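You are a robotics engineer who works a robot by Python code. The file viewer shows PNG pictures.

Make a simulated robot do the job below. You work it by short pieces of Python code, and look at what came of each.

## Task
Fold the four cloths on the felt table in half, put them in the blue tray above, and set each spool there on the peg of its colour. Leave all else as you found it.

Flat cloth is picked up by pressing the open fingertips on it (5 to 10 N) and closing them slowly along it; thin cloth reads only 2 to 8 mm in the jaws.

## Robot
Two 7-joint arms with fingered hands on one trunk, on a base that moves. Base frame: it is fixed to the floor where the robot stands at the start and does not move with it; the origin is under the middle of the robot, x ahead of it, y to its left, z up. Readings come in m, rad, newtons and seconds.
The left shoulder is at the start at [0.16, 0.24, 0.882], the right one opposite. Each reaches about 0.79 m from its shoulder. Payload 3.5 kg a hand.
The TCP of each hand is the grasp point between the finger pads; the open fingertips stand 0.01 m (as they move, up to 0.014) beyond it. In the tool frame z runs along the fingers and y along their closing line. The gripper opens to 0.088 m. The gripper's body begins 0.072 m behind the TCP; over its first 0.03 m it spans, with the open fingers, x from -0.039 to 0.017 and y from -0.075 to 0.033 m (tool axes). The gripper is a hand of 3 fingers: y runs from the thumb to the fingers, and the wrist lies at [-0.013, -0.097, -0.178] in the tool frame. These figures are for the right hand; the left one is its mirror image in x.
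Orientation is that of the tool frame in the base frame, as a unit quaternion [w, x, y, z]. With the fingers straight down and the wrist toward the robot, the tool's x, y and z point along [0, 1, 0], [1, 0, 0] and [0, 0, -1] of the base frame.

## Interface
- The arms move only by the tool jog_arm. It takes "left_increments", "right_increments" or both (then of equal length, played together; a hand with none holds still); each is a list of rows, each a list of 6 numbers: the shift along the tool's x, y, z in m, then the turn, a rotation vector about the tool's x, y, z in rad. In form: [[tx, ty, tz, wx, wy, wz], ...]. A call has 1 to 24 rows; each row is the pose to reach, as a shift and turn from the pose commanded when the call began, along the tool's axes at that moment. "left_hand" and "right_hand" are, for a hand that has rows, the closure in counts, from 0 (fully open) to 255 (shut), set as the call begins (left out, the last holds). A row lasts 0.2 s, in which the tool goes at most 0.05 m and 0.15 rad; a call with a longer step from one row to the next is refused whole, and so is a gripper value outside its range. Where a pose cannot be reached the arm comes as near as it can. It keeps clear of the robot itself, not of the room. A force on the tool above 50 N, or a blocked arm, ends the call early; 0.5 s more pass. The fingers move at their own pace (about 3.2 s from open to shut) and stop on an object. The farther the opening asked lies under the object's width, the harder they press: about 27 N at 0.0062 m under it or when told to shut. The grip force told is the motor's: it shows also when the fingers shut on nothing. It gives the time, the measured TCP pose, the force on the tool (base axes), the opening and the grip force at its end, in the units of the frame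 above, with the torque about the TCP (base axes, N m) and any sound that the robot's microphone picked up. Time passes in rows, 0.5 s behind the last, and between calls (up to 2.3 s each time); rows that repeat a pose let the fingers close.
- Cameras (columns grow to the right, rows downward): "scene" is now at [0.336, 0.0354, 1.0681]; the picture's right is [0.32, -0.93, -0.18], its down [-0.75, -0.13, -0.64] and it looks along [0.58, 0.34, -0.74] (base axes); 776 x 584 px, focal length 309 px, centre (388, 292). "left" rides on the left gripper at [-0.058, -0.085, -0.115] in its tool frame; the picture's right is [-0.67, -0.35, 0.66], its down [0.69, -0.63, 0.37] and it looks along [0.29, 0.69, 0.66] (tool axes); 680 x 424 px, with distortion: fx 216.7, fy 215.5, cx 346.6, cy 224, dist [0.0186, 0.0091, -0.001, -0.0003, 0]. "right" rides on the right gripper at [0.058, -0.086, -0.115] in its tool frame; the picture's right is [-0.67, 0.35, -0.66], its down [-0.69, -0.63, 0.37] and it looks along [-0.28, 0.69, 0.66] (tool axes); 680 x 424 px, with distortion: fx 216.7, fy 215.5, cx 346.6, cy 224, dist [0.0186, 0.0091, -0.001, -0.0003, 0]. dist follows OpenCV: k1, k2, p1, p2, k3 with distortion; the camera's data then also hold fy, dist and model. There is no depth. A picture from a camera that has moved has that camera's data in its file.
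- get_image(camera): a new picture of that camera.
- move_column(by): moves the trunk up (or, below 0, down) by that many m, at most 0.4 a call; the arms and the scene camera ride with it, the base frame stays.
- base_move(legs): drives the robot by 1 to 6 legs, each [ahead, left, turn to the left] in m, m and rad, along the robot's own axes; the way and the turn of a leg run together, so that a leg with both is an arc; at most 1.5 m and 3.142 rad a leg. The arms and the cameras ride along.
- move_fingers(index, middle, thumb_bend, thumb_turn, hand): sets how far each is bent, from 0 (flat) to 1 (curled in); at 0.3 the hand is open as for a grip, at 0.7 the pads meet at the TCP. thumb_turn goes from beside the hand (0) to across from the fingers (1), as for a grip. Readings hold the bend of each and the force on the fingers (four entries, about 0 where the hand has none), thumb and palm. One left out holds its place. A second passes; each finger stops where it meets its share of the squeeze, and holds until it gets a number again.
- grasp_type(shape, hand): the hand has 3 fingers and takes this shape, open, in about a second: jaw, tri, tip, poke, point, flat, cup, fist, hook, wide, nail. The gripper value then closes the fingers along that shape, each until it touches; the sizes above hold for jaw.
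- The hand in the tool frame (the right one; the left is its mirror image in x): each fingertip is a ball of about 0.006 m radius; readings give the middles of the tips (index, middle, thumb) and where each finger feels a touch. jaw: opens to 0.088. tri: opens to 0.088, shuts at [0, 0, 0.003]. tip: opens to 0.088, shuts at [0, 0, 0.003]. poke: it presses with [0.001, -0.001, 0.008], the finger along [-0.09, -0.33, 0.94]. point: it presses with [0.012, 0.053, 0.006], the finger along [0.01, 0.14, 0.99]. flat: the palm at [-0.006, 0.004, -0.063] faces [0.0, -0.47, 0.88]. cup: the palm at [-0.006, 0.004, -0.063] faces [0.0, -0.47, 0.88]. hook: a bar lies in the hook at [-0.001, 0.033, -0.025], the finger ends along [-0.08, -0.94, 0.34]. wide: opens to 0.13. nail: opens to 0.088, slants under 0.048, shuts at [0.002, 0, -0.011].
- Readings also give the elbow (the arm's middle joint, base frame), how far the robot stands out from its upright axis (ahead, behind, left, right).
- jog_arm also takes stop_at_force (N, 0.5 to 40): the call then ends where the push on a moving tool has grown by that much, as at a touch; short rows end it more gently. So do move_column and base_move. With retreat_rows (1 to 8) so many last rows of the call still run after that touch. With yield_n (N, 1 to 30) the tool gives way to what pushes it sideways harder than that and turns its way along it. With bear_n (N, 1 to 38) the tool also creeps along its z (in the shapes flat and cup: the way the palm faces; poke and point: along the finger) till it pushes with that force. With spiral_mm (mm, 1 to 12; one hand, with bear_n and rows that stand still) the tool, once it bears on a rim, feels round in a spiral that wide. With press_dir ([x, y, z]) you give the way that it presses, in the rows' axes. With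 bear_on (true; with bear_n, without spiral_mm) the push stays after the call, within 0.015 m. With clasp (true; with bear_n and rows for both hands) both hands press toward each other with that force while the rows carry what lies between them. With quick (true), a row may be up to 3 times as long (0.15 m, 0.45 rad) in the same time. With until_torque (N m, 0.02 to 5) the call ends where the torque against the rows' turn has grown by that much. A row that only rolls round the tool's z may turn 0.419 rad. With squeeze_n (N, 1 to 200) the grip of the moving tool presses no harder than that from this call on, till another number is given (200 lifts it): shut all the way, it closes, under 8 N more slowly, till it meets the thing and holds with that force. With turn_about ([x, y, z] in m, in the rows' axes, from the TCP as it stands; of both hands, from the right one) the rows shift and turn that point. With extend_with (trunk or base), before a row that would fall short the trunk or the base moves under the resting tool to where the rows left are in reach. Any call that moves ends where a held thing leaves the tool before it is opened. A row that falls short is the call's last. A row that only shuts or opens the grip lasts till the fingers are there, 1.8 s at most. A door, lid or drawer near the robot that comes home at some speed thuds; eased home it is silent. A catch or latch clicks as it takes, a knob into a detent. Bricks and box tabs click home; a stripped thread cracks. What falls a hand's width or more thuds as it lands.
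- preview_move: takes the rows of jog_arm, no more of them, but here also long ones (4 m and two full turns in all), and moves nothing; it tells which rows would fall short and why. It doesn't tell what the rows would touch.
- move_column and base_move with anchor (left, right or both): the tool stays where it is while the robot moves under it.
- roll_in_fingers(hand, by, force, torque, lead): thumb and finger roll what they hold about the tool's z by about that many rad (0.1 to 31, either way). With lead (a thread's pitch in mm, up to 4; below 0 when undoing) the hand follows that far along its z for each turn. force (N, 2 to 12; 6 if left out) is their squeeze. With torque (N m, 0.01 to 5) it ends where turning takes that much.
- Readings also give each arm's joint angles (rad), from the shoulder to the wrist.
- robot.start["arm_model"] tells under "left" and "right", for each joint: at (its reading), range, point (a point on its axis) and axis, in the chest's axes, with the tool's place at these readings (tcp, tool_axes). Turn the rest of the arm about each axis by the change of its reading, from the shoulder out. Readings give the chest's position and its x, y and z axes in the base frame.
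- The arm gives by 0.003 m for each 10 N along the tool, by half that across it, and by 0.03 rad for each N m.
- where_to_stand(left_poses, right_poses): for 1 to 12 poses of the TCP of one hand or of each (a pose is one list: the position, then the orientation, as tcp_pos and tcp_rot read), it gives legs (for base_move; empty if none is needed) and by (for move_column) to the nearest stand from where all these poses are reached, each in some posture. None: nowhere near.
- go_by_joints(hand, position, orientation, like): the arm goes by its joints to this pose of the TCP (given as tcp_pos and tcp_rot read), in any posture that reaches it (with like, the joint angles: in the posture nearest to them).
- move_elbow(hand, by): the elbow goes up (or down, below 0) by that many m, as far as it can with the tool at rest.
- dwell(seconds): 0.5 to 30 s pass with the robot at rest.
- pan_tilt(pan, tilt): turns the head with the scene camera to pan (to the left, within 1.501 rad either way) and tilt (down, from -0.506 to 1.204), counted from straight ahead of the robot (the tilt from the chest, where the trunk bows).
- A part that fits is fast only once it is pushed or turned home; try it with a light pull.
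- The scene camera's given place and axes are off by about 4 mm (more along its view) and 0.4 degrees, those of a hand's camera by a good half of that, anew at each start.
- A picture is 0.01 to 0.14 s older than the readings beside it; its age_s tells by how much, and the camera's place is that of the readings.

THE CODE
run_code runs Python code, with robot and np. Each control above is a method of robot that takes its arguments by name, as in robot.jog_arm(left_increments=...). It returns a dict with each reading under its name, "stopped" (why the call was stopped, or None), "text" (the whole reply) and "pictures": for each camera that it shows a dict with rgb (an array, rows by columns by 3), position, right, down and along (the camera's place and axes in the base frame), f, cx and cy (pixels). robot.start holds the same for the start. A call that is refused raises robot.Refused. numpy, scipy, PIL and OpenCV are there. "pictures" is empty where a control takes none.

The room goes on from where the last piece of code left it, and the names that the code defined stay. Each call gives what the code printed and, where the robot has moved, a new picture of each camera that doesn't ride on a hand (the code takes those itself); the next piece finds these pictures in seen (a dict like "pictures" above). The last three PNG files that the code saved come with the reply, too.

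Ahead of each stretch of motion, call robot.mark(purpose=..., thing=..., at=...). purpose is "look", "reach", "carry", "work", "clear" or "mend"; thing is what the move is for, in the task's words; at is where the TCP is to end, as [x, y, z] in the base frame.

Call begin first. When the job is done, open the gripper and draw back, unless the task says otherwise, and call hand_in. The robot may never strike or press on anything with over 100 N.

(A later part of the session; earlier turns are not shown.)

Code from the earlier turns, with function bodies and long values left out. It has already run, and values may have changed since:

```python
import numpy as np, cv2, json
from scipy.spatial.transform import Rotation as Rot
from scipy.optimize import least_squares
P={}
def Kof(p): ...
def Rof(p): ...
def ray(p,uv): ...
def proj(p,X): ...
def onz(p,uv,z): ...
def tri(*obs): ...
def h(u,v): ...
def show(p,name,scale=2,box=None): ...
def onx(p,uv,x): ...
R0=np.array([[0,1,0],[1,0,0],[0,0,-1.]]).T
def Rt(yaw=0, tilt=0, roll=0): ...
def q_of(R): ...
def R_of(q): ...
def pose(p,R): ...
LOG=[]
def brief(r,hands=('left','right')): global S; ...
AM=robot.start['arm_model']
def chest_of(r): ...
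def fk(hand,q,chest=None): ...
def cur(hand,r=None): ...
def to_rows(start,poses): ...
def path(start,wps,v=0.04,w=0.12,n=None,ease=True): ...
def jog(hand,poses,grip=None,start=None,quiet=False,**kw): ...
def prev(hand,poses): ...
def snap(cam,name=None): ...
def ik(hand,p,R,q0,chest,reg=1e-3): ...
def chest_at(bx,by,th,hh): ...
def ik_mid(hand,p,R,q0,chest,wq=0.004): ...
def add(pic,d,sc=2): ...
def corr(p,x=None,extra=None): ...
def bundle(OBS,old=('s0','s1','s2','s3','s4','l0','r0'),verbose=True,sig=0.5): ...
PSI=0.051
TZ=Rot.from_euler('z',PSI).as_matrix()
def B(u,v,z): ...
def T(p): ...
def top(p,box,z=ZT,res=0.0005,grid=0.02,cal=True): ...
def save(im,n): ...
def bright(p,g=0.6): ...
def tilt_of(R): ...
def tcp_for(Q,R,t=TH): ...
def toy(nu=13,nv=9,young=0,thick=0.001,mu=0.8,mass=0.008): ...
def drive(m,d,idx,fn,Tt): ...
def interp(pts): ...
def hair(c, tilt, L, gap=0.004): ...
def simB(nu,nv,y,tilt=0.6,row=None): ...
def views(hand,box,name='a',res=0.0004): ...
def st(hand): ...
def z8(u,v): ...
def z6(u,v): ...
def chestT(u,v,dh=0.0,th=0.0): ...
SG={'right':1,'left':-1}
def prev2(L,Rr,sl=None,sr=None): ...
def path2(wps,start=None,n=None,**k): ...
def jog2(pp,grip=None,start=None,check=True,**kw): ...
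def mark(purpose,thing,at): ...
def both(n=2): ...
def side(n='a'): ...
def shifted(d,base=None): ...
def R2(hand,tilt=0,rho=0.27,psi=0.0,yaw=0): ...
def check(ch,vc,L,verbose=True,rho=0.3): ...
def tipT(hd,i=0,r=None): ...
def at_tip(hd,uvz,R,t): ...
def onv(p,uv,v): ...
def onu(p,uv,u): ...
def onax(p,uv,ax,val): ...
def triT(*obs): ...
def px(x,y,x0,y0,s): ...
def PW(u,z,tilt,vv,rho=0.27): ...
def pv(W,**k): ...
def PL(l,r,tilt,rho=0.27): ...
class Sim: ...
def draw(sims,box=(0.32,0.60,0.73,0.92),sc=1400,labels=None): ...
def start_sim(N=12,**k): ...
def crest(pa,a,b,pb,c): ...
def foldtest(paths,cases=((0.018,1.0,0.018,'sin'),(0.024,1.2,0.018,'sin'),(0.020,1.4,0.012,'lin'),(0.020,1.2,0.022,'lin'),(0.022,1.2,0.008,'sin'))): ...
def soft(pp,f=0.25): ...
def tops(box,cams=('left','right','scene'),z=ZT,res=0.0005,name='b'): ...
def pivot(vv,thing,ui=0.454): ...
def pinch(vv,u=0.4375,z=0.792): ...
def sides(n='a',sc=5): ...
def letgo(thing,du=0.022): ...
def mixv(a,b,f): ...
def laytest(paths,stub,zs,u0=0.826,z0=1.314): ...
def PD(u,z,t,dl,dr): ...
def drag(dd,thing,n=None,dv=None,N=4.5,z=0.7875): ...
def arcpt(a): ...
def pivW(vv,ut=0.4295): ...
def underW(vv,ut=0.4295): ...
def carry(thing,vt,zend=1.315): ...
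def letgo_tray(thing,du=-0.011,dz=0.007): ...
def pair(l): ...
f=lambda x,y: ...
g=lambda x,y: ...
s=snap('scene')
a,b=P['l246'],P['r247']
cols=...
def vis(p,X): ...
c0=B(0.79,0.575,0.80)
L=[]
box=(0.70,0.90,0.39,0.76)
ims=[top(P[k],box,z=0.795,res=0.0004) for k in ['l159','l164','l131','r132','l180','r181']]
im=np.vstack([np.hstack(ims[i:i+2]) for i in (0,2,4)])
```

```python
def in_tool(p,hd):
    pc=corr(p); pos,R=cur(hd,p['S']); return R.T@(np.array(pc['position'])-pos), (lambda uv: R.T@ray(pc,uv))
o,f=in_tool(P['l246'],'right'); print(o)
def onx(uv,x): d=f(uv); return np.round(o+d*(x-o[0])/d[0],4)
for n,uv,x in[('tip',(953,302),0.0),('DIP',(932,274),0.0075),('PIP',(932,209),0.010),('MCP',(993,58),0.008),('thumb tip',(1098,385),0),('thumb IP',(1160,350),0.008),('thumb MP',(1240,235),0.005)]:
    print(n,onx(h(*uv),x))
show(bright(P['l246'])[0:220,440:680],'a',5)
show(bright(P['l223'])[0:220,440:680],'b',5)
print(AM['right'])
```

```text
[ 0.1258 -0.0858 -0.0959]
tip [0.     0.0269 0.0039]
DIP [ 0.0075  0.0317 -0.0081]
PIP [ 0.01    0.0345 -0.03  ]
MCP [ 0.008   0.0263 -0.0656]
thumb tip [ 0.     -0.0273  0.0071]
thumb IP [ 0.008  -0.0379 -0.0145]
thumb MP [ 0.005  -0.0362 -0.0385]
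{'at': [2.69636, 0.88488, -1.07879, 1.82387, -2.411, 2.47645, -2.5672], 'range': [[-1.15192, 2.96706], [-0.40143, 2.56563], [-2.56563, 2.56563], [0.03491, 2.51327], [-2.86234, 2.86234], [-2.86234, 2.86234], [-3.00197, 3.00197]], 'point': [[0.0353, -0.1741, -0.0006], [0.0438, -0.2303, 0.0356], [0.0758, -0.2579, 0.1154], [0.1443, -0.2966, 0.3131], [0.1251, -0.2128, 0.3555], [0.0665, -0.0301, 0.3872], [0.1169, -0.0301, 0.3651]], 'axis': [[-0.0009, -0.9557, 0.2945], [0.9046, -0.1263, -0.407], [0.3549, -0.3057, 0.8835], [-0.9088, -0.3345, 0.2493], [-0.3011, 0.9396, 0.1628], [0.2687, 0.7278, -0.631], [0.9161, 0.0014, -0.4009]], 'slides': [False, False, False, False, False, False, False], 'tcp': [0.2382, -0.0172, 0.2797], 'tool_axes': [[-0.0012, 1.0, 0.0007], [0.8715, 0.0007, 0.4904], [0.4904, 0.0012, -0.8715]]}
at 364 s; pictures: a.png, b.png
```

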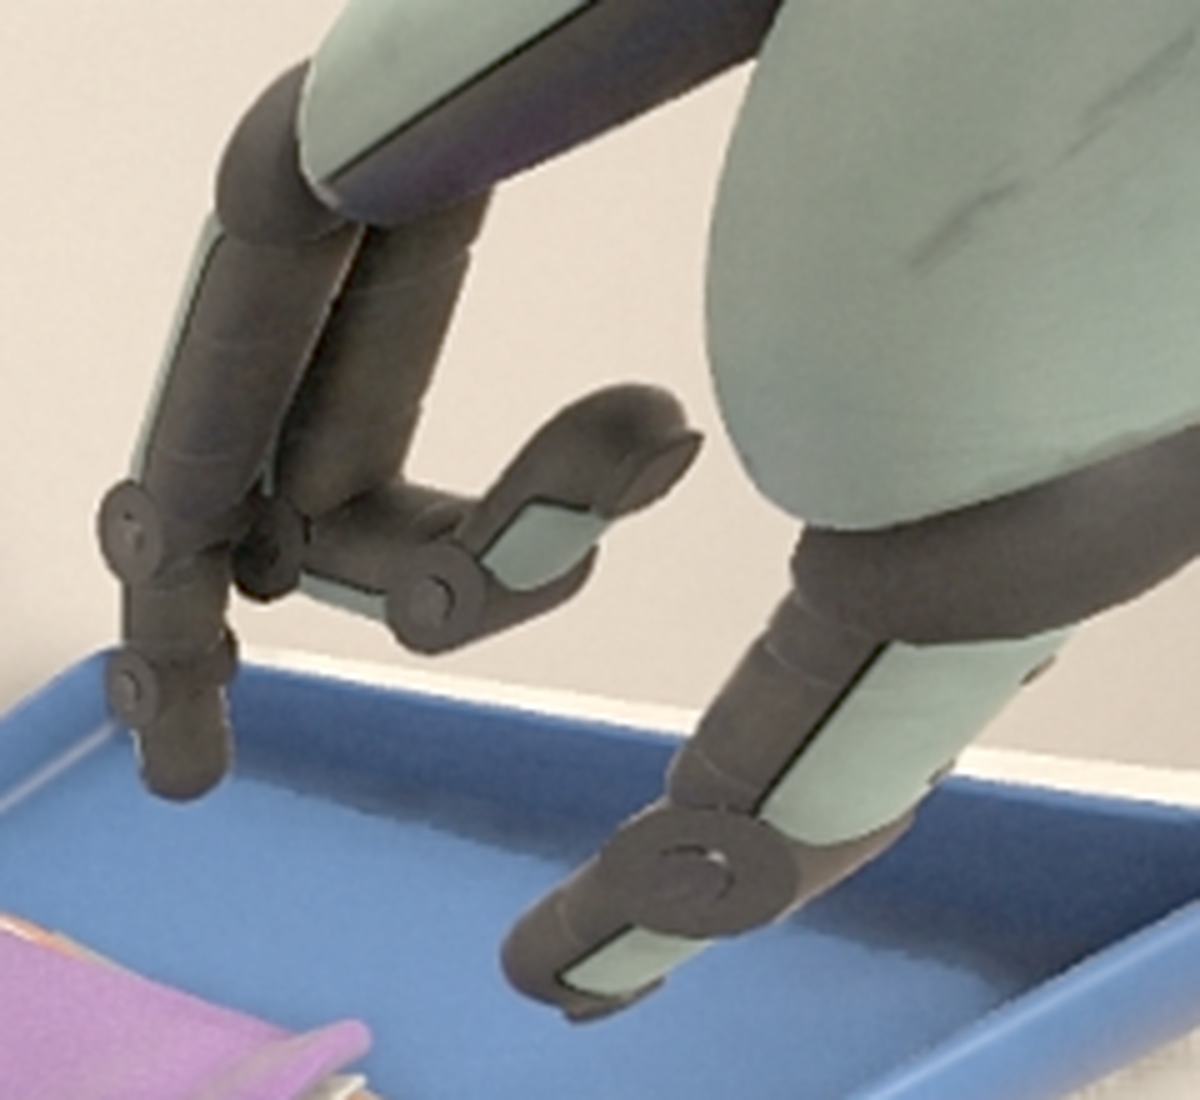

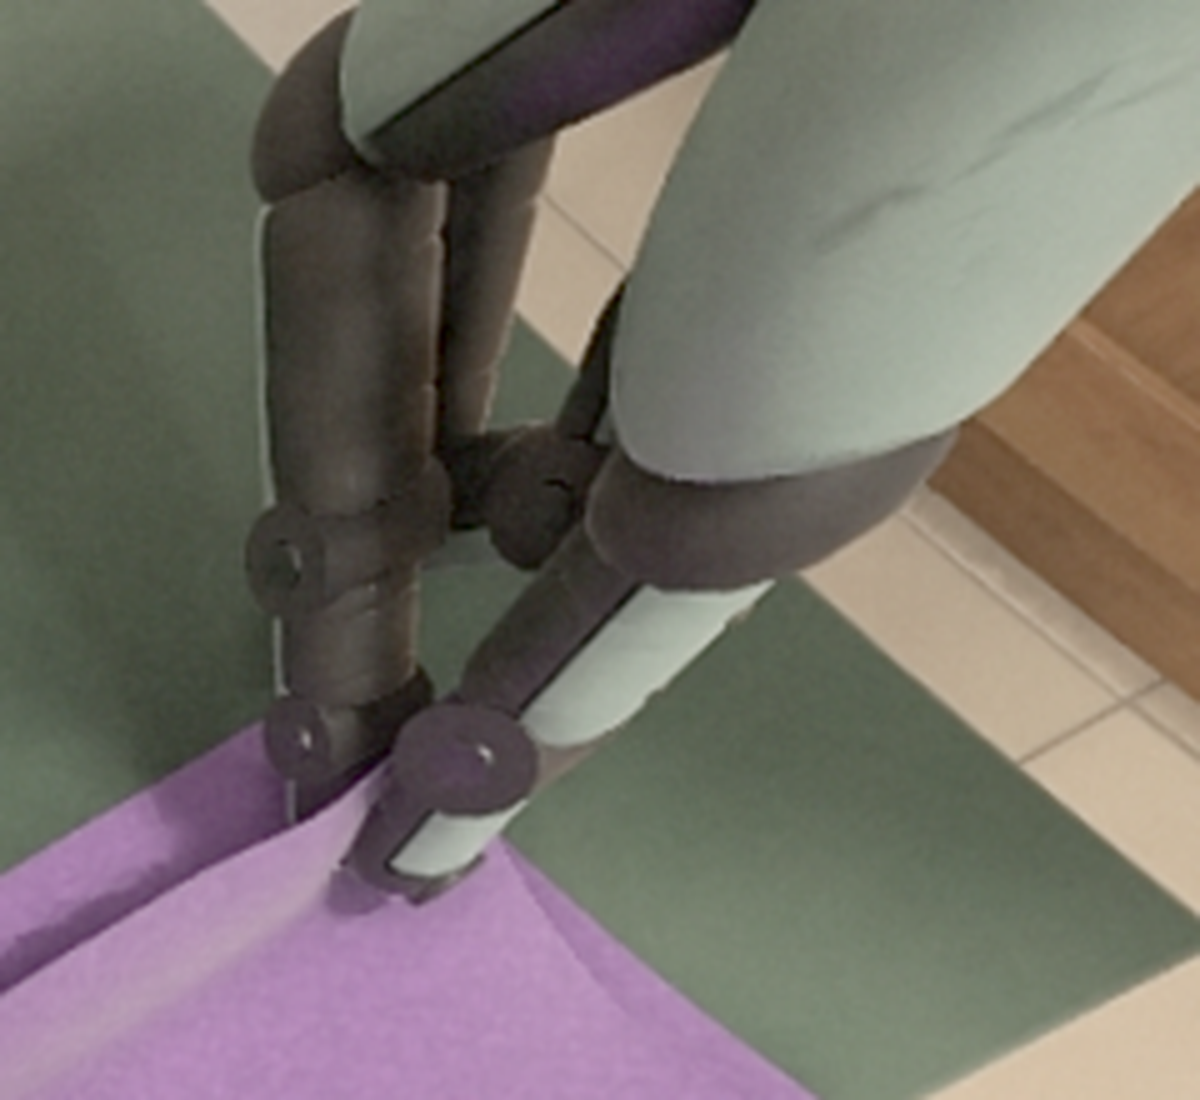

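```python
a,b=P['l237'],P['r238']
show(np.hstack([bright(a)[50:150,340:440],bright(b)[130:230,360:460],bright(b)[40:140,240:340]]),'a',6)
a2,b2=P['l233'],P['r234']
show(np.hstack([bright(a2)[120:220,250:350],bright(b2)[70:170,280:380]]),'b',8)
```

```text
at 364 s; pictures: a.png, b.png
```

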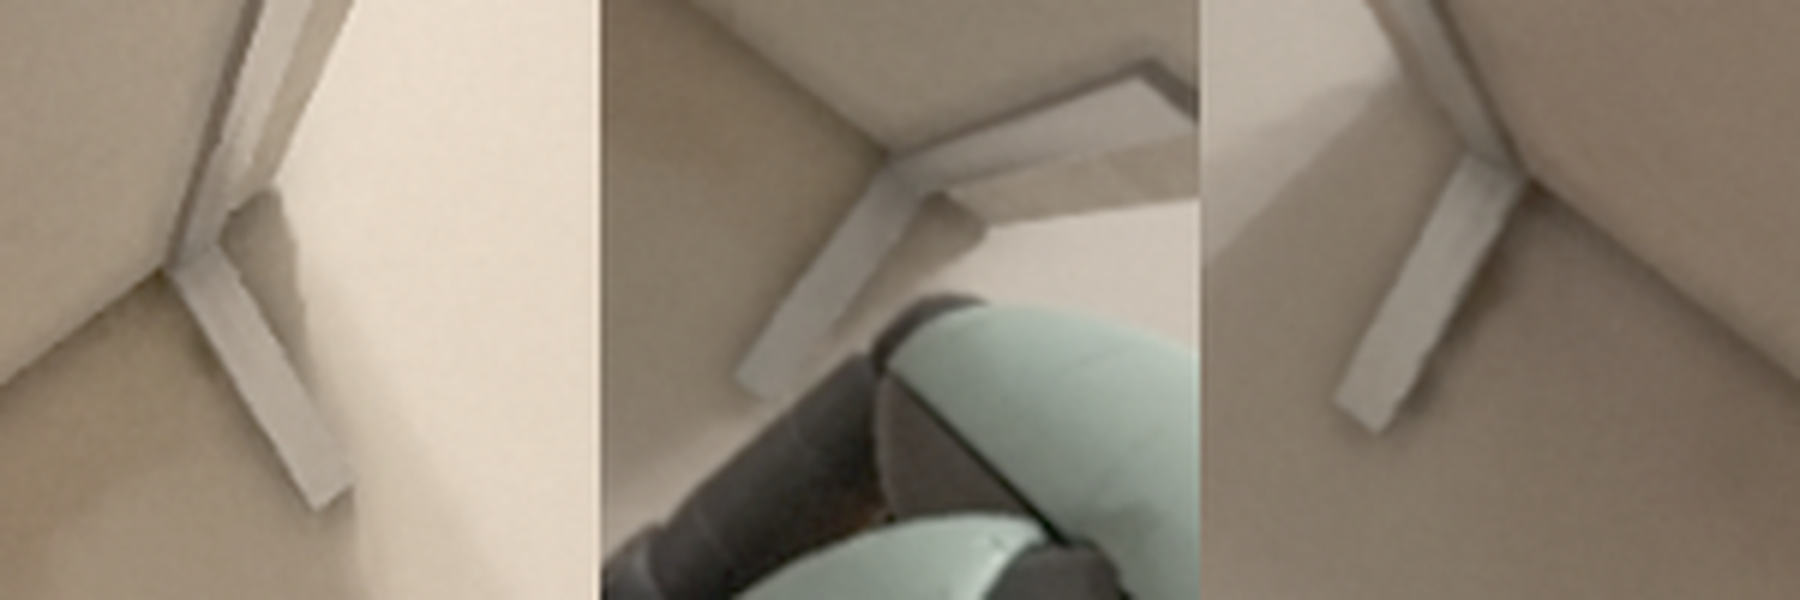

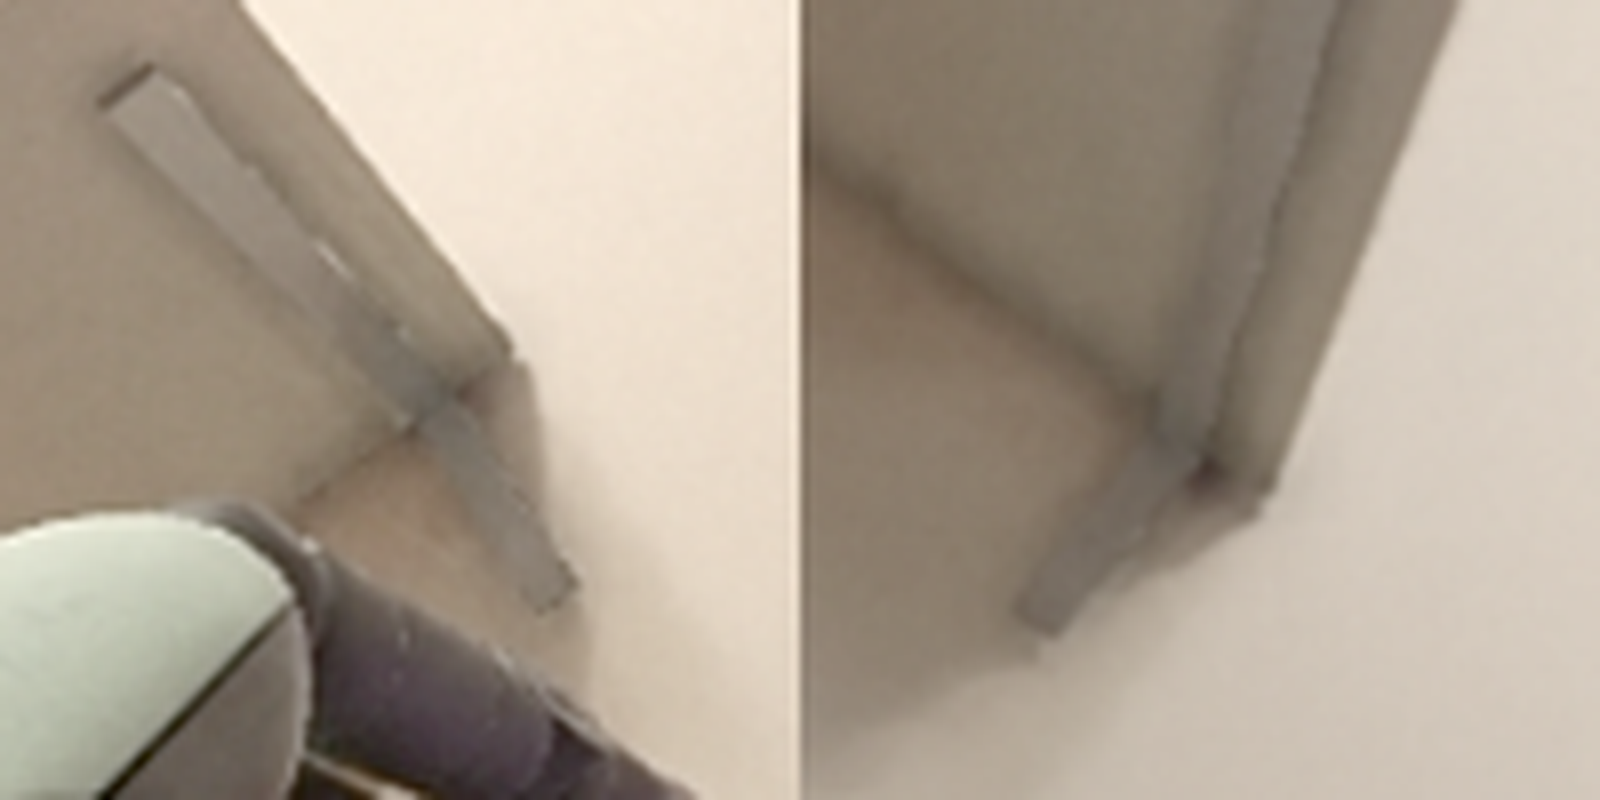

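```python
def cp(x,y,x0,y0,s): return (x0+(x+0.5)/s-0.5,y0+(y+0.5)/s-0.5)
print('bracket bottom left', triT((a,cp(316,510,340,50,6)),(b,cp(734-600,381,360,130,6)),(a2,cp(540,611,250,120,8)),(b2,cp(1014-800,614,280,70,8))))
print('bracket bottom right', triT((a,cp(352,486,340,50,6)),(b,cp(770-600,403,360,130,6)),(a2,cp(578,587,250,120,8)),(b2,cp(1053-800,638,280,70,8))))
print('shelf back corner', triT((a,cp(272,188,340,50,6)),(b,cp(985-600,228,360,130,6)),(a2,cp(514,353,250,120,8)),(b2,cp(1274-800,487,280,70,8))))
# wall / desk
s=P['s248']; show(s,'a',5,(200,220,560,310))
```

```text
bracket bottom left (array([0.8729, 0.2528, 1.0594]), [array([ 0., -0.]), array([-0.3, -0. ]), array([0.1, 0. ]), array([ 0.2, -0.1])])
bracket bottom right (array([0.8736, 0.2365, 1.0597]), [array([ 0.1, -0.5]), array([-0.6,  0.1]), array([-0.3, -0.1]), array([0.1, 0.3])])
shelf back corner (array([0.871 , 0.2085, 1.1598]), [array([ 0.2, -1.3]), array([0.4, 0.1]), array([-0.8, -0.5]), array([-1.1,  1.3])])
at 364 s; pictures: a.png
```

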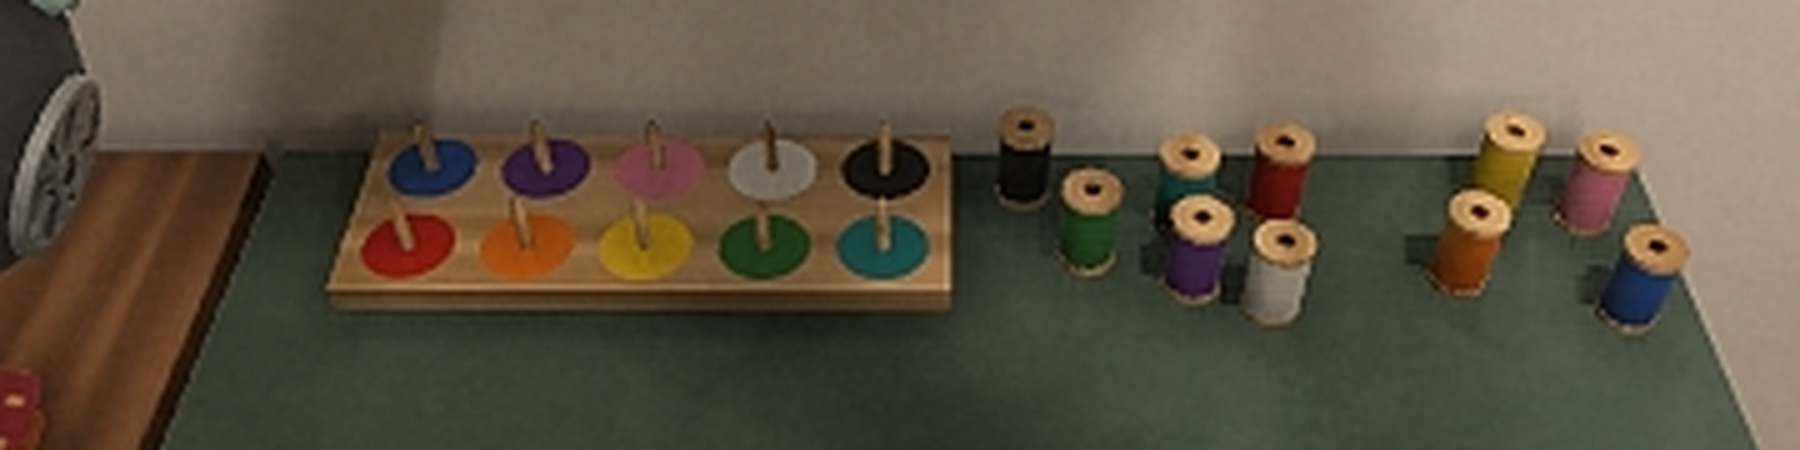

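```python
seenz=set()
for r in [robot.start]+LOG:
    z=round(r['chest position'][2],2)
    if z in seenz: continue
    seenz.add(z); c,C=chest_of(r); bx=r['robot x, y, heading']
    Z=Rot.from_euler('z',bx[2]).as_matrix()
    print(r['time_s'],np.round(Z.T@(c-np.r_[bx[:2],0]),3),'bow',round(float(np.arcsin(-C[2,0])),3),[l for l in r['text'].split('\n') if l.startswith(('trunk','stands'))])
print(S['text'])
print(np.round(T(corr(P['s248'])['position']),3))
```

```text
0.0 [ 0.121 -0.002  0.902] bow 0.509 ['trunk travel left (down, up): [-0.015, 0.44]', 'stands out: [0.53, 0.25, 0.59, 0.36]']
6.3 [ 0.119 -0.003  0.906] bow 0.503 ['trunk travel left (down, up): [-0.017, 0.437]', 'stands out: [0.56, 0.25, 0.58, 0.57]']
8.9 [ 0.051 -0.003  1.057] bow 0.262 ['trunk travel left (down, up): [-0.142, 0.313]', 'stands out: [0.56, 0.24, 0.6, 0.58]']
15.0 [ 0.004 -0.003  1.184] bow 0.103 ['trunk travel left (down, up): [-0.262, 0.193]', 'stands out: [0.56, 0.23, 0.53, 0.57]']
60.0 [0.002 0.002 1.185] bow 0.102 ['trunk travel left (down, up): [-0.26, 0.194]', 'stands out: [0.51, 0.24, 0.53, 0.58]']
time_s: 364.2
left_tcp_pos: [0.6404, 0.4965, 1.2816]
left_tcp_rot: [0.165, 0.69, 0.705, -0.021]
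left_force: [-0.5, -0.4, -0.8]
left_wrist_torque: [0.16, -0.14, 0.06]
left_gripper_width: 0.0419
left_grip_force: 0.0
left_shape: tip
left_bend: [0.5, 0.94, 0.52, 1.0]
left_finger forces: [0.0, 0.1, 0.0, 0.2, 0.0, 0.0]
left_fingertips: [[0.0003, 0.0273, 0.0027], [0.0068, -0.0035, -0.04], [0.0001, -0.0273, 0.0033]]
left_joint angles: [1.585, 0.309, -0.119, 1.272, 1.216, -2.175, 1.382]
left_elbow: [0.366, 0.649, 1.199]
right_tcp_pos: [0.647, 0.377, 1.2806]
right_tcp_rot: [-0.03, 0.669, 0.724, 0.166]
right_force: [3.1, 1.7, -1.3]
right_wrist_torque: [0.08, 0.04, 0.06]
right_gripper_width: 0.043
right_grip_force: 0.2
right_shape: tip
right_bend: [0.5, 0.93, 0.5, 1.0]
right_finger forces: [0.0, 0.0, 0.1, 0.0, 0.1, 0.0]
right_fingertips: [[0.0002, 0.0283, 0.0028], [-0.0067, -0.0031, -0.0403], [0.0, -0.029, 0.002]]
right_joint angles: [1.569, 0.3, -0.087, 1.29, 1.201, -2.197, 1.379]
right_elbow: [0.39, 0.202, 1.194]
left joints allow a turn about the tool's z of: [1.396, -1.222]
right joints allow a turn about the tool's z of: [1.222, -1.396]
trunk travel left (down, up): [-0.26, 0.194]
robot x, y, heading: [0.0158, 0.404, 0.052]
stands out: [0.67, 0.26, 0.3, 0.3]
chest position: [0.0194, 0.406, 1.1841]
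chest axes: [[0.993, 0.0546, -0.1049], [-0.0549, 0.9985, 0.0], [0.1048, 0.0058, 0.9945]]
head pan, tilt: [0.002, 0.75]
[0.167 0.409 1.391]
at 364 s; pictures: none, as the robot has not moved
```

```python
from scipy.ndimage import map_coordinates, gaussian_filter
def grid(x):
    u0,v0,z,yaw,s1,s2=x
    e1=np.array([np.cos(yaw),np.sin(yaw)]);e2=np.array([-np.sin(yaw),np.cos(yaw)])
    return {c:np.r_[np.array([u0,v0])+e1*(i-0.5)*s1+e2*(2-j)*s2,z] for c,(i,j) in cols.items()}
def edge_pts(p,c,rad,dr=0.005,n=48,thr=12):
    """radial edge search round a horizontal circle (table frame), returns image points"""
    pc=corr(p); im=p['rgb'].astype(float); out=[]
    rs=np.linspace(rad-dr,rad+dr,41)
    H,Wd=im.shape[:2]
    for a_ in np.arange(n)*2*np.pi/n:
        X=np.array([B(c[0]+r_*np.cos(a_),c[1]+r_*np.sin(a_),c[2]) for r_ in rs])
        if ((X[0]-pc['position'])@pc['along'])<0.02: continue
        uv=proj(pc,X).reshape(-1,2)
        if uv.min()<2 or uv[:,0].max()>Wd-3 or uv[:,1].max()>H-3: continue
        pr=np.stack([map_coordinates(im[...,k],uv[:,::-1].T,order=1) for k in range(3)],1)
        d=pr[-6:].mean(0)-pr[:6].mean(0); nd=np.linalg.norm(d)
        if nd<thr: continue
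        s_=(pr-pr[:6].mean(0))@d/nd**2
        if np.abs(s_[:8]).max()>0.2 or np.abs(s_[-8:]-1).max()>0.2: continue
        fr=np.clip(1-s_,0,1).mean(); k=fr*41-0.5
        out.append([np.interp(k,np.arange(41),uv[:,0]),np.interp(k,np.arange(41),uv[:,1])])
    return np.array(out).reshape(-1,2)
def hit(p,uvs,z):
    pc=corr(p); o=T(pc['position']); D=np.array([TZ.T@ray(pc,uv) for uv in uvs]); return o+D*((z-o[2])/D[:,2])[:,None]
x=np.array([0.7965,0.575,0.795,0.018,0.063,0.0655])
pics=['l159','l164','l131','r132','l180','r181','l161','l128','l177','r160']
def board_obs(pics,x):
    G=grid(x); OB=[]
    for k in pics:
        p=P[k]; pc=corr(p); o=T(pc['position'])
        for c in G:
            e=edge_pts(p,G[c],0.0255,dr=0.006)
            if len(e)>20: OB.append((k,c,o,np.array([TZ.T@ray(pc,uv) for uv in e])))
    return OB
OB=board_obs(pics,x)
def fitb(OB,x,fixz=None):
    def f(y):
        y=y.copy()
        if fixz: y[2]=fixz
        G=grid(y[:6]);res=[]
        for k,c,o,D in OB:
            X=o+D*((y[2]-o[2])/D[:,2])[:,None]; res.append(np.linalg.norm(X[:,:2]-G[c][:2],axis=1)-y[6])
        return np.concatenate(res)*1000
    s=least_squares(f,np.r_[x,0.0255],loss='soft_l1',f_scale=0.4,x_scale=0.01); return s.x,np.median(np.abs(s.fun))
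y,e=fitb(OB,x);print(np.round(y,4),e,len(OB))
for k in pics:
    ob=[o for o in OB if o[0]==k]
    if len(ob)>=3:
        yy,e=fitb(ob,y[:6],y[2]);print(k,len(ob),np.round(yy,4),round(e,2))
```

```text
[0.7908 0.5742 0.7985 0.0156 0.0623 0.0643 0.025 ] 0.3544022582570028 68
l159 7 [0.7905 0.5737 0.7969 0.0147 0.0625 0.0643 0.025 ] 0.17
l164 8 [0.7903 0.5741 0.8022 0.0162 0.0623 0.0643 0.025 ] 0.18
l131 10 [0.7904 0.574  0.7919 0.0152 0.0623 0.0643 0.025 ] 0.13
r132 7 [0.7925 0.5749 0.8099 0.0152 0.0628 0.0648 0.0252] 0.17
l180 10 [ 0.7905  0.5742 -0.3484  0.015   0.0624  0.0643  0.0251] 0.12
r181 7 [0.7927 0.5748 0.7801 0.0159 0.0628 0.0649 0.0252] 0.17
l161 8 [0.7903 0.5737 0.7958 0.0175 0.0623 0.0639 0.0249] 0.27
l128 6 [0.791  0.5744 0.8002 0.0149 0.0625 0.0645 0.0252] 0.09
l177 5 [0.7912 0.5745 0.7948 0.0148 0.0625 0.0644 0.0251] 0.08
at 364 s; pictures: none, as the robot has not moved
```

```python
BX=np.array([0.792,0.5742,0.7978,0.0156,0.0624,0.0644]); PEG=grid(BX)
SP={'black':(0.8281,0.3685),'green':(0.7769,0.3344),'teal':(0.8057,0.2787),'purple':(0.7565,0.2777),'white':(0.7392,0.2361),'red':(0.8174,0.2254),'orange':(0.7629,0.1301),'yellow':(0.8281,0.0969),'pink':(0.8125,0.0485),'blue':(0.7385,0.0442)}
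ZTOP=0.828; HS=0.049
def spheres(w,hd='right'):
    y0=w/2+0.006; k=y0-0.028
    ch=[[(0.005,y0,0.003,.006),(0.005,y0+0.0045,-0.008,.0075),(0.007,0.035+0.55*k,-0.030,.0085),(0.006,0.026,-0.066,.011)],
        [(-0.009,y0,0.003,.006),(-0.010,y0+0.0045,-0.008,.0075),(-0.014,0.035+0.55*k,-0.030,.0085),(-0.016,0.026,-0.066,.011),(-0.027,0.02,-0.08,.012)],
        [(0,-y0-0.003,0.005,.004),(0,-y0,0.002,.0065),(0,-y0-0.010,-0.0145,.009),(0,-0.041-0.4*k,-0.039,.013),(0,-0.05,-0.08,.02)]]
    out=[]
    for c in ch:
        c=np.array(c)
        for a_,b_ in zip(c[:-1],c[1:]): out+=[a_+(b_-a_)*t for t in np.linspace(0,1,5)]
    out=np.array(out)
    if hd=='left': out[:,0]*=-1
    return out
def RT(yaw,tilt,lean=0): # orientation in the table frame
    return Rot.from_euler('z',yaw).as_matrix()@Rot.from_euler('y',-tilt).as_matrix()@Rot.from_euler('x',lean).as_matrix()@R0
def clear(c,ztop,yaw,tilt,obst,w=0.043,lean=0,depth=0.012,hd='right'):
    R=RT(yaw,tilt,lean); sp=spheres(w,hd); off=np.array([-0.001*SG[hd],0,0.003])
    p=np.r_[c[:2],ztop-depth-0.003]-R@off
    X=p+sp[:,:3]@R.T
    wall=(0.877-0.012*(X[:,1]-0.24)-X[:,0]-sp[:,3]).min(); m=1
    for (ou,ov,oz,orad) in obst:
        dr=np.maximum(np.hypot(X[:,0]-ou,X[:,1]-ov)-orad,0); dz=np.maximum(X[:,2]-oz,0)
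        m=min(m,(np.hypot(dr,dz)-sp[:,3]).min())
    return wall,m
print(SG)
yaws=np.arange(-0.6,1.31,0.15)
np.set_printoptions(linewidth=200)
print('yaw',np.round(yaws,2))
for tilt in (0.1,0.2,0.3):
    print('tilt',tilt,'wall (peg black)',[int(1000*clear(PEG['black'],0.846,y_,tilt,[])[0]) for y_ in yaws])
for c in SP:
    ob=[(*SP[k],ZTOP,0.016) for k in SP if k!=c]+[(*PEG[k][:2],0.833,0.004) for k in PEG]
    print('%7s'%c,[int(1000*clear(SP[c],ZTOP,y_,0.2,ob)[1]) for y_ in yaws],'wall',int(1000*clear(SP[c],ZTOP,0.3,0.2,ob)[0]))
for nm,c,others in[('back, row full','pink',['purple','white']),('back, all full','pink',[k for k in PEG if k!='pink']),('front, all full','yellow',[k for k in PEG if k!='yellow'])]:
    ob=[(*PEG[k][:2],0.847,0.016) for k in others]+[(*PEG[k][:2],0.833,0.004) for k in PEG if k!=c]
    print(nm,[int(1000*clear(PEG[c],0.847,y_,0.2,ob)[1]) for y_ in yaws])
```

```text
{'right': 1, 'left': -1}
yaw [-0.6  -0.45 -0.3  -0.15  0.    0.15  0.3   0.45  0.6   0.75  0.9   1.05  1.2 ]
tilt 0.1 wall (peg black) [10, 9, 8, 8, 9, 8, 7, 7, 7, 8, 9, 9, 8]
tilt 0.2 wall (peg black) [13, 12, 12, 12, 12, 11, 10, 10, 10, 11, 13, 13, 12]
tilt 0.3 wall (peg black) [16, 14, 13, 13, 14, 13, 13, 13, 14, 14, 15, 17, 15]
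  black [35, 29, 22, 16, 9, 3, -1, -5, -6, -5, -1, 3, 8] wall 8
  green [9, 12, 15, 15, 12, 9, 8, 8, 9, 4, 0, -5, -7] wall 60
   teal [3, -2, -8, -9, -9, -9, -9, -6, 0, 6, 12, 11, 5] wall 32
 purple [1, -1, -3, -3, -2, -3, -4, -3, -1, -6, -9, -9, -9] wall 81
  white [24, 26, 22, 18, 14, 9, 5, 1, -2, -5, -7, -7, -5] wall 99
    red [10, 12, 10, 8, 9, 11, 15, 21, 22, 17, 13, 9, 5] wall 21
 orange [20, 21, 19, 19, 19, 21, 24, 27, 31, 29, 24, 20, 18] wall 76
 yellow [4, 3, 4, 7, 12, 17, 18, 12, 6, 0, -6, -9, -9] wall 12
   pink [22, 16, 10, 6, 4, 4, 6, 8, 4, 0, -1, -2, -1] wall 28
   blue [25, 23, 21, 20, 21, 21, 20, 20, 21, 23, 26, 30, 34] wall 102
back, row full [20, 21, 16, 12, 11, 11, 14, 18, 23, 20, 15, 9, 4]
back, all full [11, 5, 0, -3, -5, -5, -1, 2, 8, 14, 15, 9, 4]
front, all full [13, 11, 9, 9, 10, 9, 8, 9, 10, 13, 15, 9, 4]
at 364 s; pictures: none, as the robot has not moved
```

```python
def chestM(u,v,by,th=0.0):
    bs=[-0.245,-0.12,0.0,0.1]; x=np.interp(by,bs,[0.119,0.051,0.004,-0.02]); z=np.interp(by,bs,[0.906,1.057,1.184,1.285]); bow=np.interp(by,bs,[0.503,0.262,0.103,0.04])
    Z=Rot.from_euler('z',PSI+th).as_matrix()
    return B(u,v,0)+Z@np.array([x,0,z]),Z@Rot.from_euler('y',bow).as_matrix()
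RB=lambda yaw,tilt,lean=0: TZ@RT(yaw,tilt,lean)
print(np.abs(RB(0.3,0.2)-Rt(0.3,0.2)).max())
q0=np.array([0.8,0.3,-0.4,1.3,0.9,-1.6,1.3])
def table(u,v,by,th=0,hd='right',locs=None,yaws=(-0.15,0.2,0.55,0.9)):
    ch=chestM(u,v,by,th); worst=[]
    for nm,c,z in locs or [('s blue',SP['blue'],0.816),('s pink',SP['pink'],0.816),('s yellow',SP['yellow'],0.816),('s teal',SP['teal'],0.816),('s black',SP['black'],0.816),('p black',PEG['black'],0.835),('p pink',PEG['pink'],0.835),('p blue',PEG['blue'],0.835),('p red',PEG['red'],0.835)]:
        row=[]
        for y_ in yaws:
            q,e,m=ik_mid(hd,B(c[0],c[1],z),RB(y_,0.2),q0,ch)
            row.append('%.2f'%m if e<0.0015 else '(%d)'%(e*1000))
        worst.append(nm+':'+' '.join(row))
    print((u,v,by,th),' | '.join(worst))
for st_ in [(0.11,0.45,0),(0.17,0.5,0),(0.2,0.52,0),(0.15,0.5,-0.12),(0.2,0.5,-0.12),(0.11,0.5,-0.24)]: table(*st_)
```

```text
1.1102230246251565e-16
(0.11, 0.45, 0, 0) s blue:1.15 1.00 0.66 (15) | s pink:0.53 (6) (31) (60) | s yellow:0.48 (6) (29) (57) | s teal:0.75 0.81 0.59 (14) | s black:(4) 0.32 (9) (31) | p black:(18) (8) (14) (33) | p pink:(68) (54) (53) (65) | p blue:(132) (118) (113) (118) | p red:(94) (76) (69) (73)
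(0.17, 0.5, 0, 0) s blue:1.13 1.11 0.90 0.31 | s pink:0.94 0.70 (9) (39) | s yellow:0.97 0.78 (3) (32) | s teal:0.90 0.99 0.90 0.78 | s black:0.73 0.82 0.80 0.65 | p black:0.60 0.70 0.72 0.61 | p pink:(5) 0.37 0.43 (4) | p blue:(68) (50) (44) (51) | p red:(33) (12) (2) (8)
(0.2, 0.52, 0, 0) s blue:1.06 1.10 0.99 0.53 | s pink:1.07 0.86 0.31 (29) | s yellow:1.11 0.94 0.56 (21) | s teal:0.96 1.05 0.96 0.82 | s black:0.79 0.89 0.88 0.73 | p black:0.66 0.77 0.81 0.70 | p pink:0.37 0.50 0.57 0.51 | p blue:(40) (20) (13) (21) | p red:(7) 0.20 0.32 0.35
(0.15, 0.5, -0.12, 0) s blue:0.79 0.93 1.15 0.86 | s pink:1.10 1.22 0.93 0.33 | s yellow:1.08 1.21 1.02 0.57 | s teal:0.81 0.84 0.97 0.96 | s black:0.82 0.93 0.95 0.86 | p black:0.68 0.80 0.85 0.79 | p pink:0.45 0.56 0.63 0.61 | p blue:(25) (5) 0.26 (4) | p red:0.12 0.30 0.40 0.43
(0.2, 0.5, -0.12, 0) s blue:0.60 0.74 0.94 0.81 | s pink:0.87 1.02 1.19 0.88 | s yellow:0.84 0.96 1.15 0.96 | s teal:0.59 0.62 0.73 0.92 | s black:0.75 0.73 0.81 0.93 | p black:0.65 0.79 0.83 0.86 | p pink:0.44 0.58 0.67 0.67 | p blue:0.05 0.28 0.39 0.41 | p red:0.18 0.32 0.43 0.48
(0.11, 0.5, -0.24, 0) s blue:0.68 0.82 0.87 0.57 | s pink:0.96 1.11 0.96 0.66 | s yellow:0.93 1.05 1.01 0.74 | s teal:0.67 0.70 0.82 0.99 | s black:0.62 0.81 0.90 1.06 | p black:0.50 0.87 0.95 0.95 | p pink:0.50 0.64 0.71 0.71 | p blue:(10) 0.33 0.43 0.44 | p red:0.26 0.40 0.48 0.52
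at 364 s; pictures: none, as the robot has not moved
```

```python
for st_ in [(0.12,0.2,0),(0.15,0.2,0),(0.12,0.16,-0.06),(0.12,0.2,-0.12),(0.12,0.15,-0.12),(0.12,0.25,-0.12,-0.2),(0.08,0.2,-0.18),(0.10,0.18,-0.16)]:
    table(*st_,hd='left',yaws=(-0.9,-0.55,-0.2,0.15,0.5))
# base outline
a,b=P['l231'],P['r232']
print(onax(a,h(1080,708),2,0.25),onax(b,h(250,1522-848),2,0.25))
print(triT((a,h(1073,742)),(b,h(412,1611-848))))
```

```text
(0.12, 0.2, 0, 0) s blue:(13) (4) (10) (28) (54) | s pink:(64) (55) (57) (72) (94) | s yellow:(59) (47) (47) (60) (81) | s teal:(7) 0.64 0.67 0.58 0.29 | s black:(23) 0.35 0.68 0.70 0.43 | p black:(23) 0.42 0.78 0.86 0.74 | p pink:(49) (20) 0.43 0.71 0.70 | p blue:(90) (61) (35) (16) (9) | p red:(53) (23) 0.45 0.82 0.92
(0.15, 0.2, 0, 0) s blue:0.30 0.32 0.20 (12) (39) | s pink:(42) (33) (36) (53) (76) | s yellow:(37) (24) (25) (40) (63) | s teal:0.61 0.74 0.73 0.63 0.50 | s black:(2) 0.77 0.85 0.77 0.66 | p black:(3) 0.81 0.96 0.92 0.81 | p pink:(29) 0.29 0.81 0.97 0.97 | p blue:(72) (43) (15) 0.45 0.62 | p red:(37) (6) 0.78 1.03 1.12
(0.12, 0.16, -0.06, 0) s blue:0.52 0.52 0.44 0.30 (5) | s pink:(14) (1) (3) (19) (44) | s yellow:(11) 0.44 0.41 (8) (32) | s teal:0.73 0.84 0.85 0.76 0.63 | s black:0.51 0.88 0.95 0.89 0.78 | p black:0.32 0.88 1.05 1.03 0.93 | p pink:(32) (2) 0.81 1.01 1.03 | p blue:(79) (49) (21) 0.33 0.59 | p red:(44) (13) 0.69 0.99 1.10
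(0.12, 0.2, -0.12, 0) s blue:0.52 0.50 0.41 0.28 (3) | s pink:0.35 0.40 0.31 (11) (38) | s yellow:0.45 0.51 0.45 0.28 (23) | s teal:0.79 0.87 0.84 0.73 0.57 | s black:0.85 0.95 0.97 0.89 0.74 | p black:0.94 1.02 1.08 1.03 0.89 | p pink:0.43 0.95 1.19 1.15 1.14 | p blue:(41) (10) 0.74 1.00 1.09 | p red:(6) 0.84 1.17 1.12 1.05
(0.12, 0.15, -0.12, 0) s blue:0.62 0.61 0.52 0.39 0.24 | s pink:0.51 0.54 0.48 0.34 (14) | s yellow:0.57 0.62 0.57 0.46 (2) | s teal:0.85 0.93 0.92 0.82 0.65 | s black:0.90 0.99 1.04 0.97 0.83 | p black:0.81 1.06 1.14 1.07 0.99 | p pink:(12) 0.74 1.07 1.23 1.22 | p blue:(63) (31) (2) 0.76 0.90 | p red:(29) 0.38 0.93 1.18 1.19
(0.12, 0.25, -0.12, -0.2) s blue:0.65 0.60 0.50 0.36 0.19 | s pink:0.58 0.57 0.48 0.29 (27) | s yellow:0.66 0.67 0.60 0.47 (10) | s teal:0.96 0.93 0.88 0.78 0.57 | s black:1.02 0.99 0.90 0.91 0.75 | p black:1.10 0.98 0.86 0.83 0.84 | p pink:1.01 1.18 0.99 0.89 0.89 | p blue:(6) 0.84 1.16 1.14 1.08 | p red:0.81 1.11 1.01 0.86 0.79
(0.08, 0.2, -0.18, 0) s blue:0.56 0.54 0.46 0.33 0.12 | s pink:0.40 0.45 0.38 (9) (35) | s yellow:0.51 0.55 0.50 0.35 (21) | s teal:0.85 0.91 0.88 0.76 0.58 | s black:0.93 1.00 1.01 0.93 0.76 | p black:0.92 1.09 1.10 1.05 0.86 | p pink:0.38 0.94 1.20 1.16 1.09 | p blue:(42) (11) 0.72 0.99 1.07 | p red:(7) 0.83 1.16 1.13 1.05
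(0.1, 0.18, -0.16, 0) s blue:0.59 0.57 0.49 0.36 0.21 | s pink:0.49 0.51 0.44 0.29 (22) | s yellow:0.56 0.60 0.55 0.43 (8) | s teal:0.87 0.93 0.90 0.78 0.59 | s black:0.93 1.01 1.04 0.95 0.78 | p black:0.95 1.10 1.07 1.01 0.91 | p pink:0.35 0.93 1.20 1.14 1.13 | p blue:(46) (14) 0.67 0.97 1.07 | p red:(12) 0.77 1.12 1.15 1.06
[0.2296 0.0046 0.25  ] [0.2323 0.3232 0.25  ]
(array([0.3548, 0.0988, 0.5983]), [array([-3.7, -5.1]), array([-3.9,  4.5])])
at 364 s; pictures: none, as the robot has not moved
```

```python
names=list(SP); YW=np.round(np.arange(-1.0,0.91,0.1),2); TILT=0.2
STAND=(0.125,0.16,-0.125); chS=chestM(*STAND)
def okyaw(c,z):
    out=[];q=q0
    for y_ in YW:
        q_,e,m=ik_mid('left',B(c[0],c[1],z),RB(y_,TILT),q0,chS); out.append(m if e<0.0015 else -1)
    return np.array(out)
MS={c:okyaw(SP[c],0.816) for c in names}; MP={c:okyaw(PEG[c],0.835) for c in names}
# pairwise clearances
CS={c:{k:np.array([clear(SP[c],ZTOP,y_,TILT,[(*SP[k],ZTOP,0.016)],hd='left')[1] for y_ in YW]) for k in names if k!=c} for c in names}
CP={c:{k:np.array([clear(PEG[c],0.847,y_,TILT,[(*PEG[k][:2],0.847,0.016)],hd='left')[1] for y_ in YW]) for k in names if k!=c} for c in names}
WS={c:np.array([clear(SP[c],ZTOP,y_,TILT,[],hd='left')[0] for y_ in YW]) for c in names}
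WP={c:np.array([min(clear(PEG[c],0.847,y_,TILT,[(*PEG[k][:2],0.833,0.004) for k in PEG if k!=c],hd='left')) for y_ in YW]) for c in names}
pen=lambda cl,m: (np.maximum(0,0.016-cl)*1000)**2/10+np.where(m<0.3,1e3,0)+np.maximum(0,0.6-m)*8
def step(done,c):
    cs=np.min([WS[c]]+[CS[c][k] for k in names if k not in done and k!=c],0)
    cp_=np.min([WP[c]]+[CP[c][k] for k in done],0)
    M=pen(cs,MS[c])[:,None]+pen(cp_,MP[c])[None,:]+1.5*np.abs(YW[:,None]-YW[None,:])+0.8*np.abs(YW+0.25)[:,None]
    i,j=np.unravel_index(M.argmin(),M.shape); return M[i,j],(c,YW[i],round(cs[i]*1000),round(MS[c][i],2),YW[j],round(cp_[j]*1000),round(MP[c][j],2))
best={frozenset():(0,[])}
for n in range(10):
    nb={}
    for d,(cost,seq) in best.items():
        for c in names:
            if c in d: continue
            cc,info=step(d,c); k=d|{c}
            if k not in nb or cost+cc<nb[k][0]: nb[k]=(cost+cc,seq+[info])
    best=nb
cost,seq=list(best.values())[0]; print(cost)
for s_ in seq: print([x if isinstance(x,str) else float(x) for x in s_])
```

```text
9.696376433147059
['green', -0.3, 16.0, 0.82, -0.3, 24.0, 0.9]
['black', 0.9, 15.0, 0.61, 0.9, 17.0, 0.74]
['white', -0.9, 18.0, 0.89, -0.9, 14.0, 0.7]
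['red', -0.3, 17.0, 0.84, -0.3, 24.0, 0.95]
['teal', -1.0, 18.0, 0.83, -0.8, 15.0, 1.07]
['orange', -0.3, 20.0, 0.69, -0.3, 24.0, 1.23]
['purple', 0.4, 83.0, 0.6, 0.8, 16.0, 1.15]
['yellow', -0.8, 14.0, 0.6, -0.8, 19.0, 1.0]
['pink', -0.7, 24.0, 0.54, -0.7, 12.0, 0.67]
['blue', -0.3, 102.0, 0.54, 0.8, 17.0, 0.98]
at 364 s; pictures: none, as the robot has not moved
```

```python
def step(done,c):
    cs=np.min([WS[c]]+[CS[c][k] for k in names if k not in done and k!=c],0)
    cp_=np.min([WP[c]]+[CP[c][k] for k in done],0)
    lim=np.where((YW<-0.85)|(YW>0.55),1e3,0)
    nat=np.clip((PEG[c][1]-0.55)*2.0,-0.3,0.35)
    M=(pen(cs,MS[c])+lim+1.0*np.abs(YW+0.3))[:,None]+(pen(cp_,MP[c])+lim+1.0*np.abs(YW-nat))[None,:]+0.6*np.abs(YW[:,None]-YW[None,:])
    front=[k for k in done if cols[k][0]==0 and abs(cols[k][1]-cols[c][1])<=0] if cols[c][0]==1 else []
    M=M+3*len(front)
    i,j=np.unravel_index(M.argmin(),M.shape); return M[i,j],(c,YW[i],round(cs[i]*1000),round(MS[c][i],2),YW[j],round(cp_[j]*1000),round(MP[c][j],2))
best={frozenset():(0,[])}
for n in range(10):
    nb={}
    for d,(cost,seq) in best.items():
        for c in names:
            if c in d: continue
            cc,info=step(d,c); k=d|{c}
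            if k not in nb or cost+cc<nb[k][0]: nb[k]=(cost+cc,seq+[info])
    best=nb
cost,seq=list(best.values())[0]; print(cost)
for s_ in seq: print([x if isinstance(x,str) else float(x) for x in s_])
def show_order(order):
    done=[]
    print('      ',' '.join('%4.1f'%y_ for y_ in YW))
    for c in order:
        cs=np.min([WS[c]]+[CS[c][k] for k in names if k not in done and k!=c],0); cp_=np.min([WP[c]]+[CP[c][k] for k in done],0)
        print('%6s'%c,' '.join('%4d'%min(99,v*1000) if m>0.3 else '   x' for v,m in zip(cs,MS[c])))
        print('   peg',' '.join('%4d'%min(99,v*1000) if m>0.3 else '   x' for v,m in zip(cp_,MP[c]))); done.append(c)
show_order(['white','black','green','red','teal','purple','blue','pink','orange','yellow'])
```

```text
24.3268713592743
['white', -0.3, 20.0, 0.71, 0.5, 13.0, 1.08]
['blue', -0.5, 22.0, 0.58, 0.5, 14.0, 1.01]
['red', -0.3, 17.0, 0.84, 0.5, 11.0, 1.12]
['green', -0.3, 16.0, 0.82, -0.8, 15.0, 1.09]
['black', 0.5, 11.0, 0.81, 0.5, 13.0, 0.97]
['teal', -0.8, 10.0, 0.88, -0.8, 15.0, 1.07]
['purple', -0.3, 81.0, 0.75, 0.2, 13.0, 1.15]
['orange', -0.3, 20.0, 0.69, -0.8, 15.0, 0.73]
['pink', -0.4, 28.0, 0.52, 0.2, 13.0, 1.16]
['yellow', -0.8, 14.0, 0.6, -0.8, 15.0, 1.0]
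       -1.0 -0.9 -0.8 -0.7 -0.6 -0.5 -0.4 -0.3 -0.2 -0.1 -0.0  0.1  0.2  0.3  0.4  0.5  0.6  0.7  0.8  0.9
 white   15   18   20   23   25   25   22   19   17   14   11    8    5    2    0   -2   -4   -6    x    x
   peg   13   13   12   11   11   10   10   10   11   11   11   11   12   12   12   13   13   14   16   17
 black   11   11   10    9    8    8    8    8    9    9    7    4    0   -2   -4   -6   -6   -5   -3    0
   peg   10   13   12   11   10   10   10   10   11   11   11   11   12   12   12   12   13   14   15   14
 green    9    9    9   10   11   13   15   18   20   23   26   29   25   21   17   12    8    4    0   -2
   peg   20   17   15   13   11    9    8    8    8    9   10    9    9    9   10   11   13   15   17   20
   red   -4    0    4    8   10   12   14   17   21   22   22   22   22   22   22   21   18   15   13   10
   peg    x    x    x    x   26   25   24   24   24   24   25   25   24   24   25   26   27   29   31   28
  teal   17   14   10    5    1   -2   -6   -9   -9   -9   -9   -9   -9   -9   -6   -2    1    6   10   14
   peg   10   14   15   13   11    9    8    8    8    9   10    9    9    9   10   11   13   15   16   14
purple   84   84   83   82   81   81   81   81   81   82   83   82   82   82   83   83   84   85   86   84
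   peg    x    x    x    x    x   11   11   11   11   11   11   11   12   12   13   13   14   15   16   17
  blue   32   29   27   25   23   21   20   20   20   20   21   21   21   20    x    x    x    x    x    x
   peg    x    x    x    x    x    x    x    x   -3   -5   -5   -5   -3    0    2    6   10   14   16   14
  pink   15   19   23   26   28   27   27   26   23   20   18   15   12    x    x    x    x    x    x    x
   peg    x    x   12   11   11   10   10   11   11   11   11   11   12   12   12   13   13   14   16   14
orange   20   19   19   19   19   21   20   19   20   20   21   23   25   27   29   32   35    x    x    x
   peg    x   14   15   13   11    9    8    8    8    9   10    9    9    9   10   11   13   15   16   14
yellow   14   15   13   12   12   11   11   11   12   13   13   13   13   13   13    x    x    x    x    x
   peg   10   14   15   13   11    9    8    8    8    9   10    9    9    9   10   11   13   15   16   14
at 364 s; pictures: none, as the robot has not moved
```

```python
W=[{'left':(B(0.575,0.468,1.25),R2('left',0.25,0.22)),'right':(B(0.575,0.325,1.25),R2('right',0.25))},
   {'left':(B(0.528,0.482,1.14),RB(-0.1,0.28,-0.12)),'right':(B(0.525,0.25,1.14),R2('right',0.28))},
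   {'left':(B(0.522,0.495,1.04),RB(-0.2,0.3,-0.04)),'right':(B(0.48,0.13,0.99),R2('right',0.35))},
   {'left':(B(0.522,0.50,0.99),RB(-0.25,0.28)),'right':(B(0.45,0.06,0.90),R2('right',0.4))}]
print(np.round(tilt_of(R2('left',0.25,0.22)),2),np.round(tilt_of(RB(-0.1,0.28,-0.12)),2))
print(pv(W,n=15)); pp=path2(W,n=15)
print({hd:max(round(float(np.linalg.norm(b_[0]-a_[0])),3) for a_,b_ in zip(pp[hd][:-1],pp[hd][1:])) for hd in SG})
```

```text
[ 0.25 -0.21  0.  ] [ 0.28 -0.12 -0.1 ]
(15, 'ok')
{'right': 0.047, 'left': 0.032}
at 364 s; pictures: scene
```

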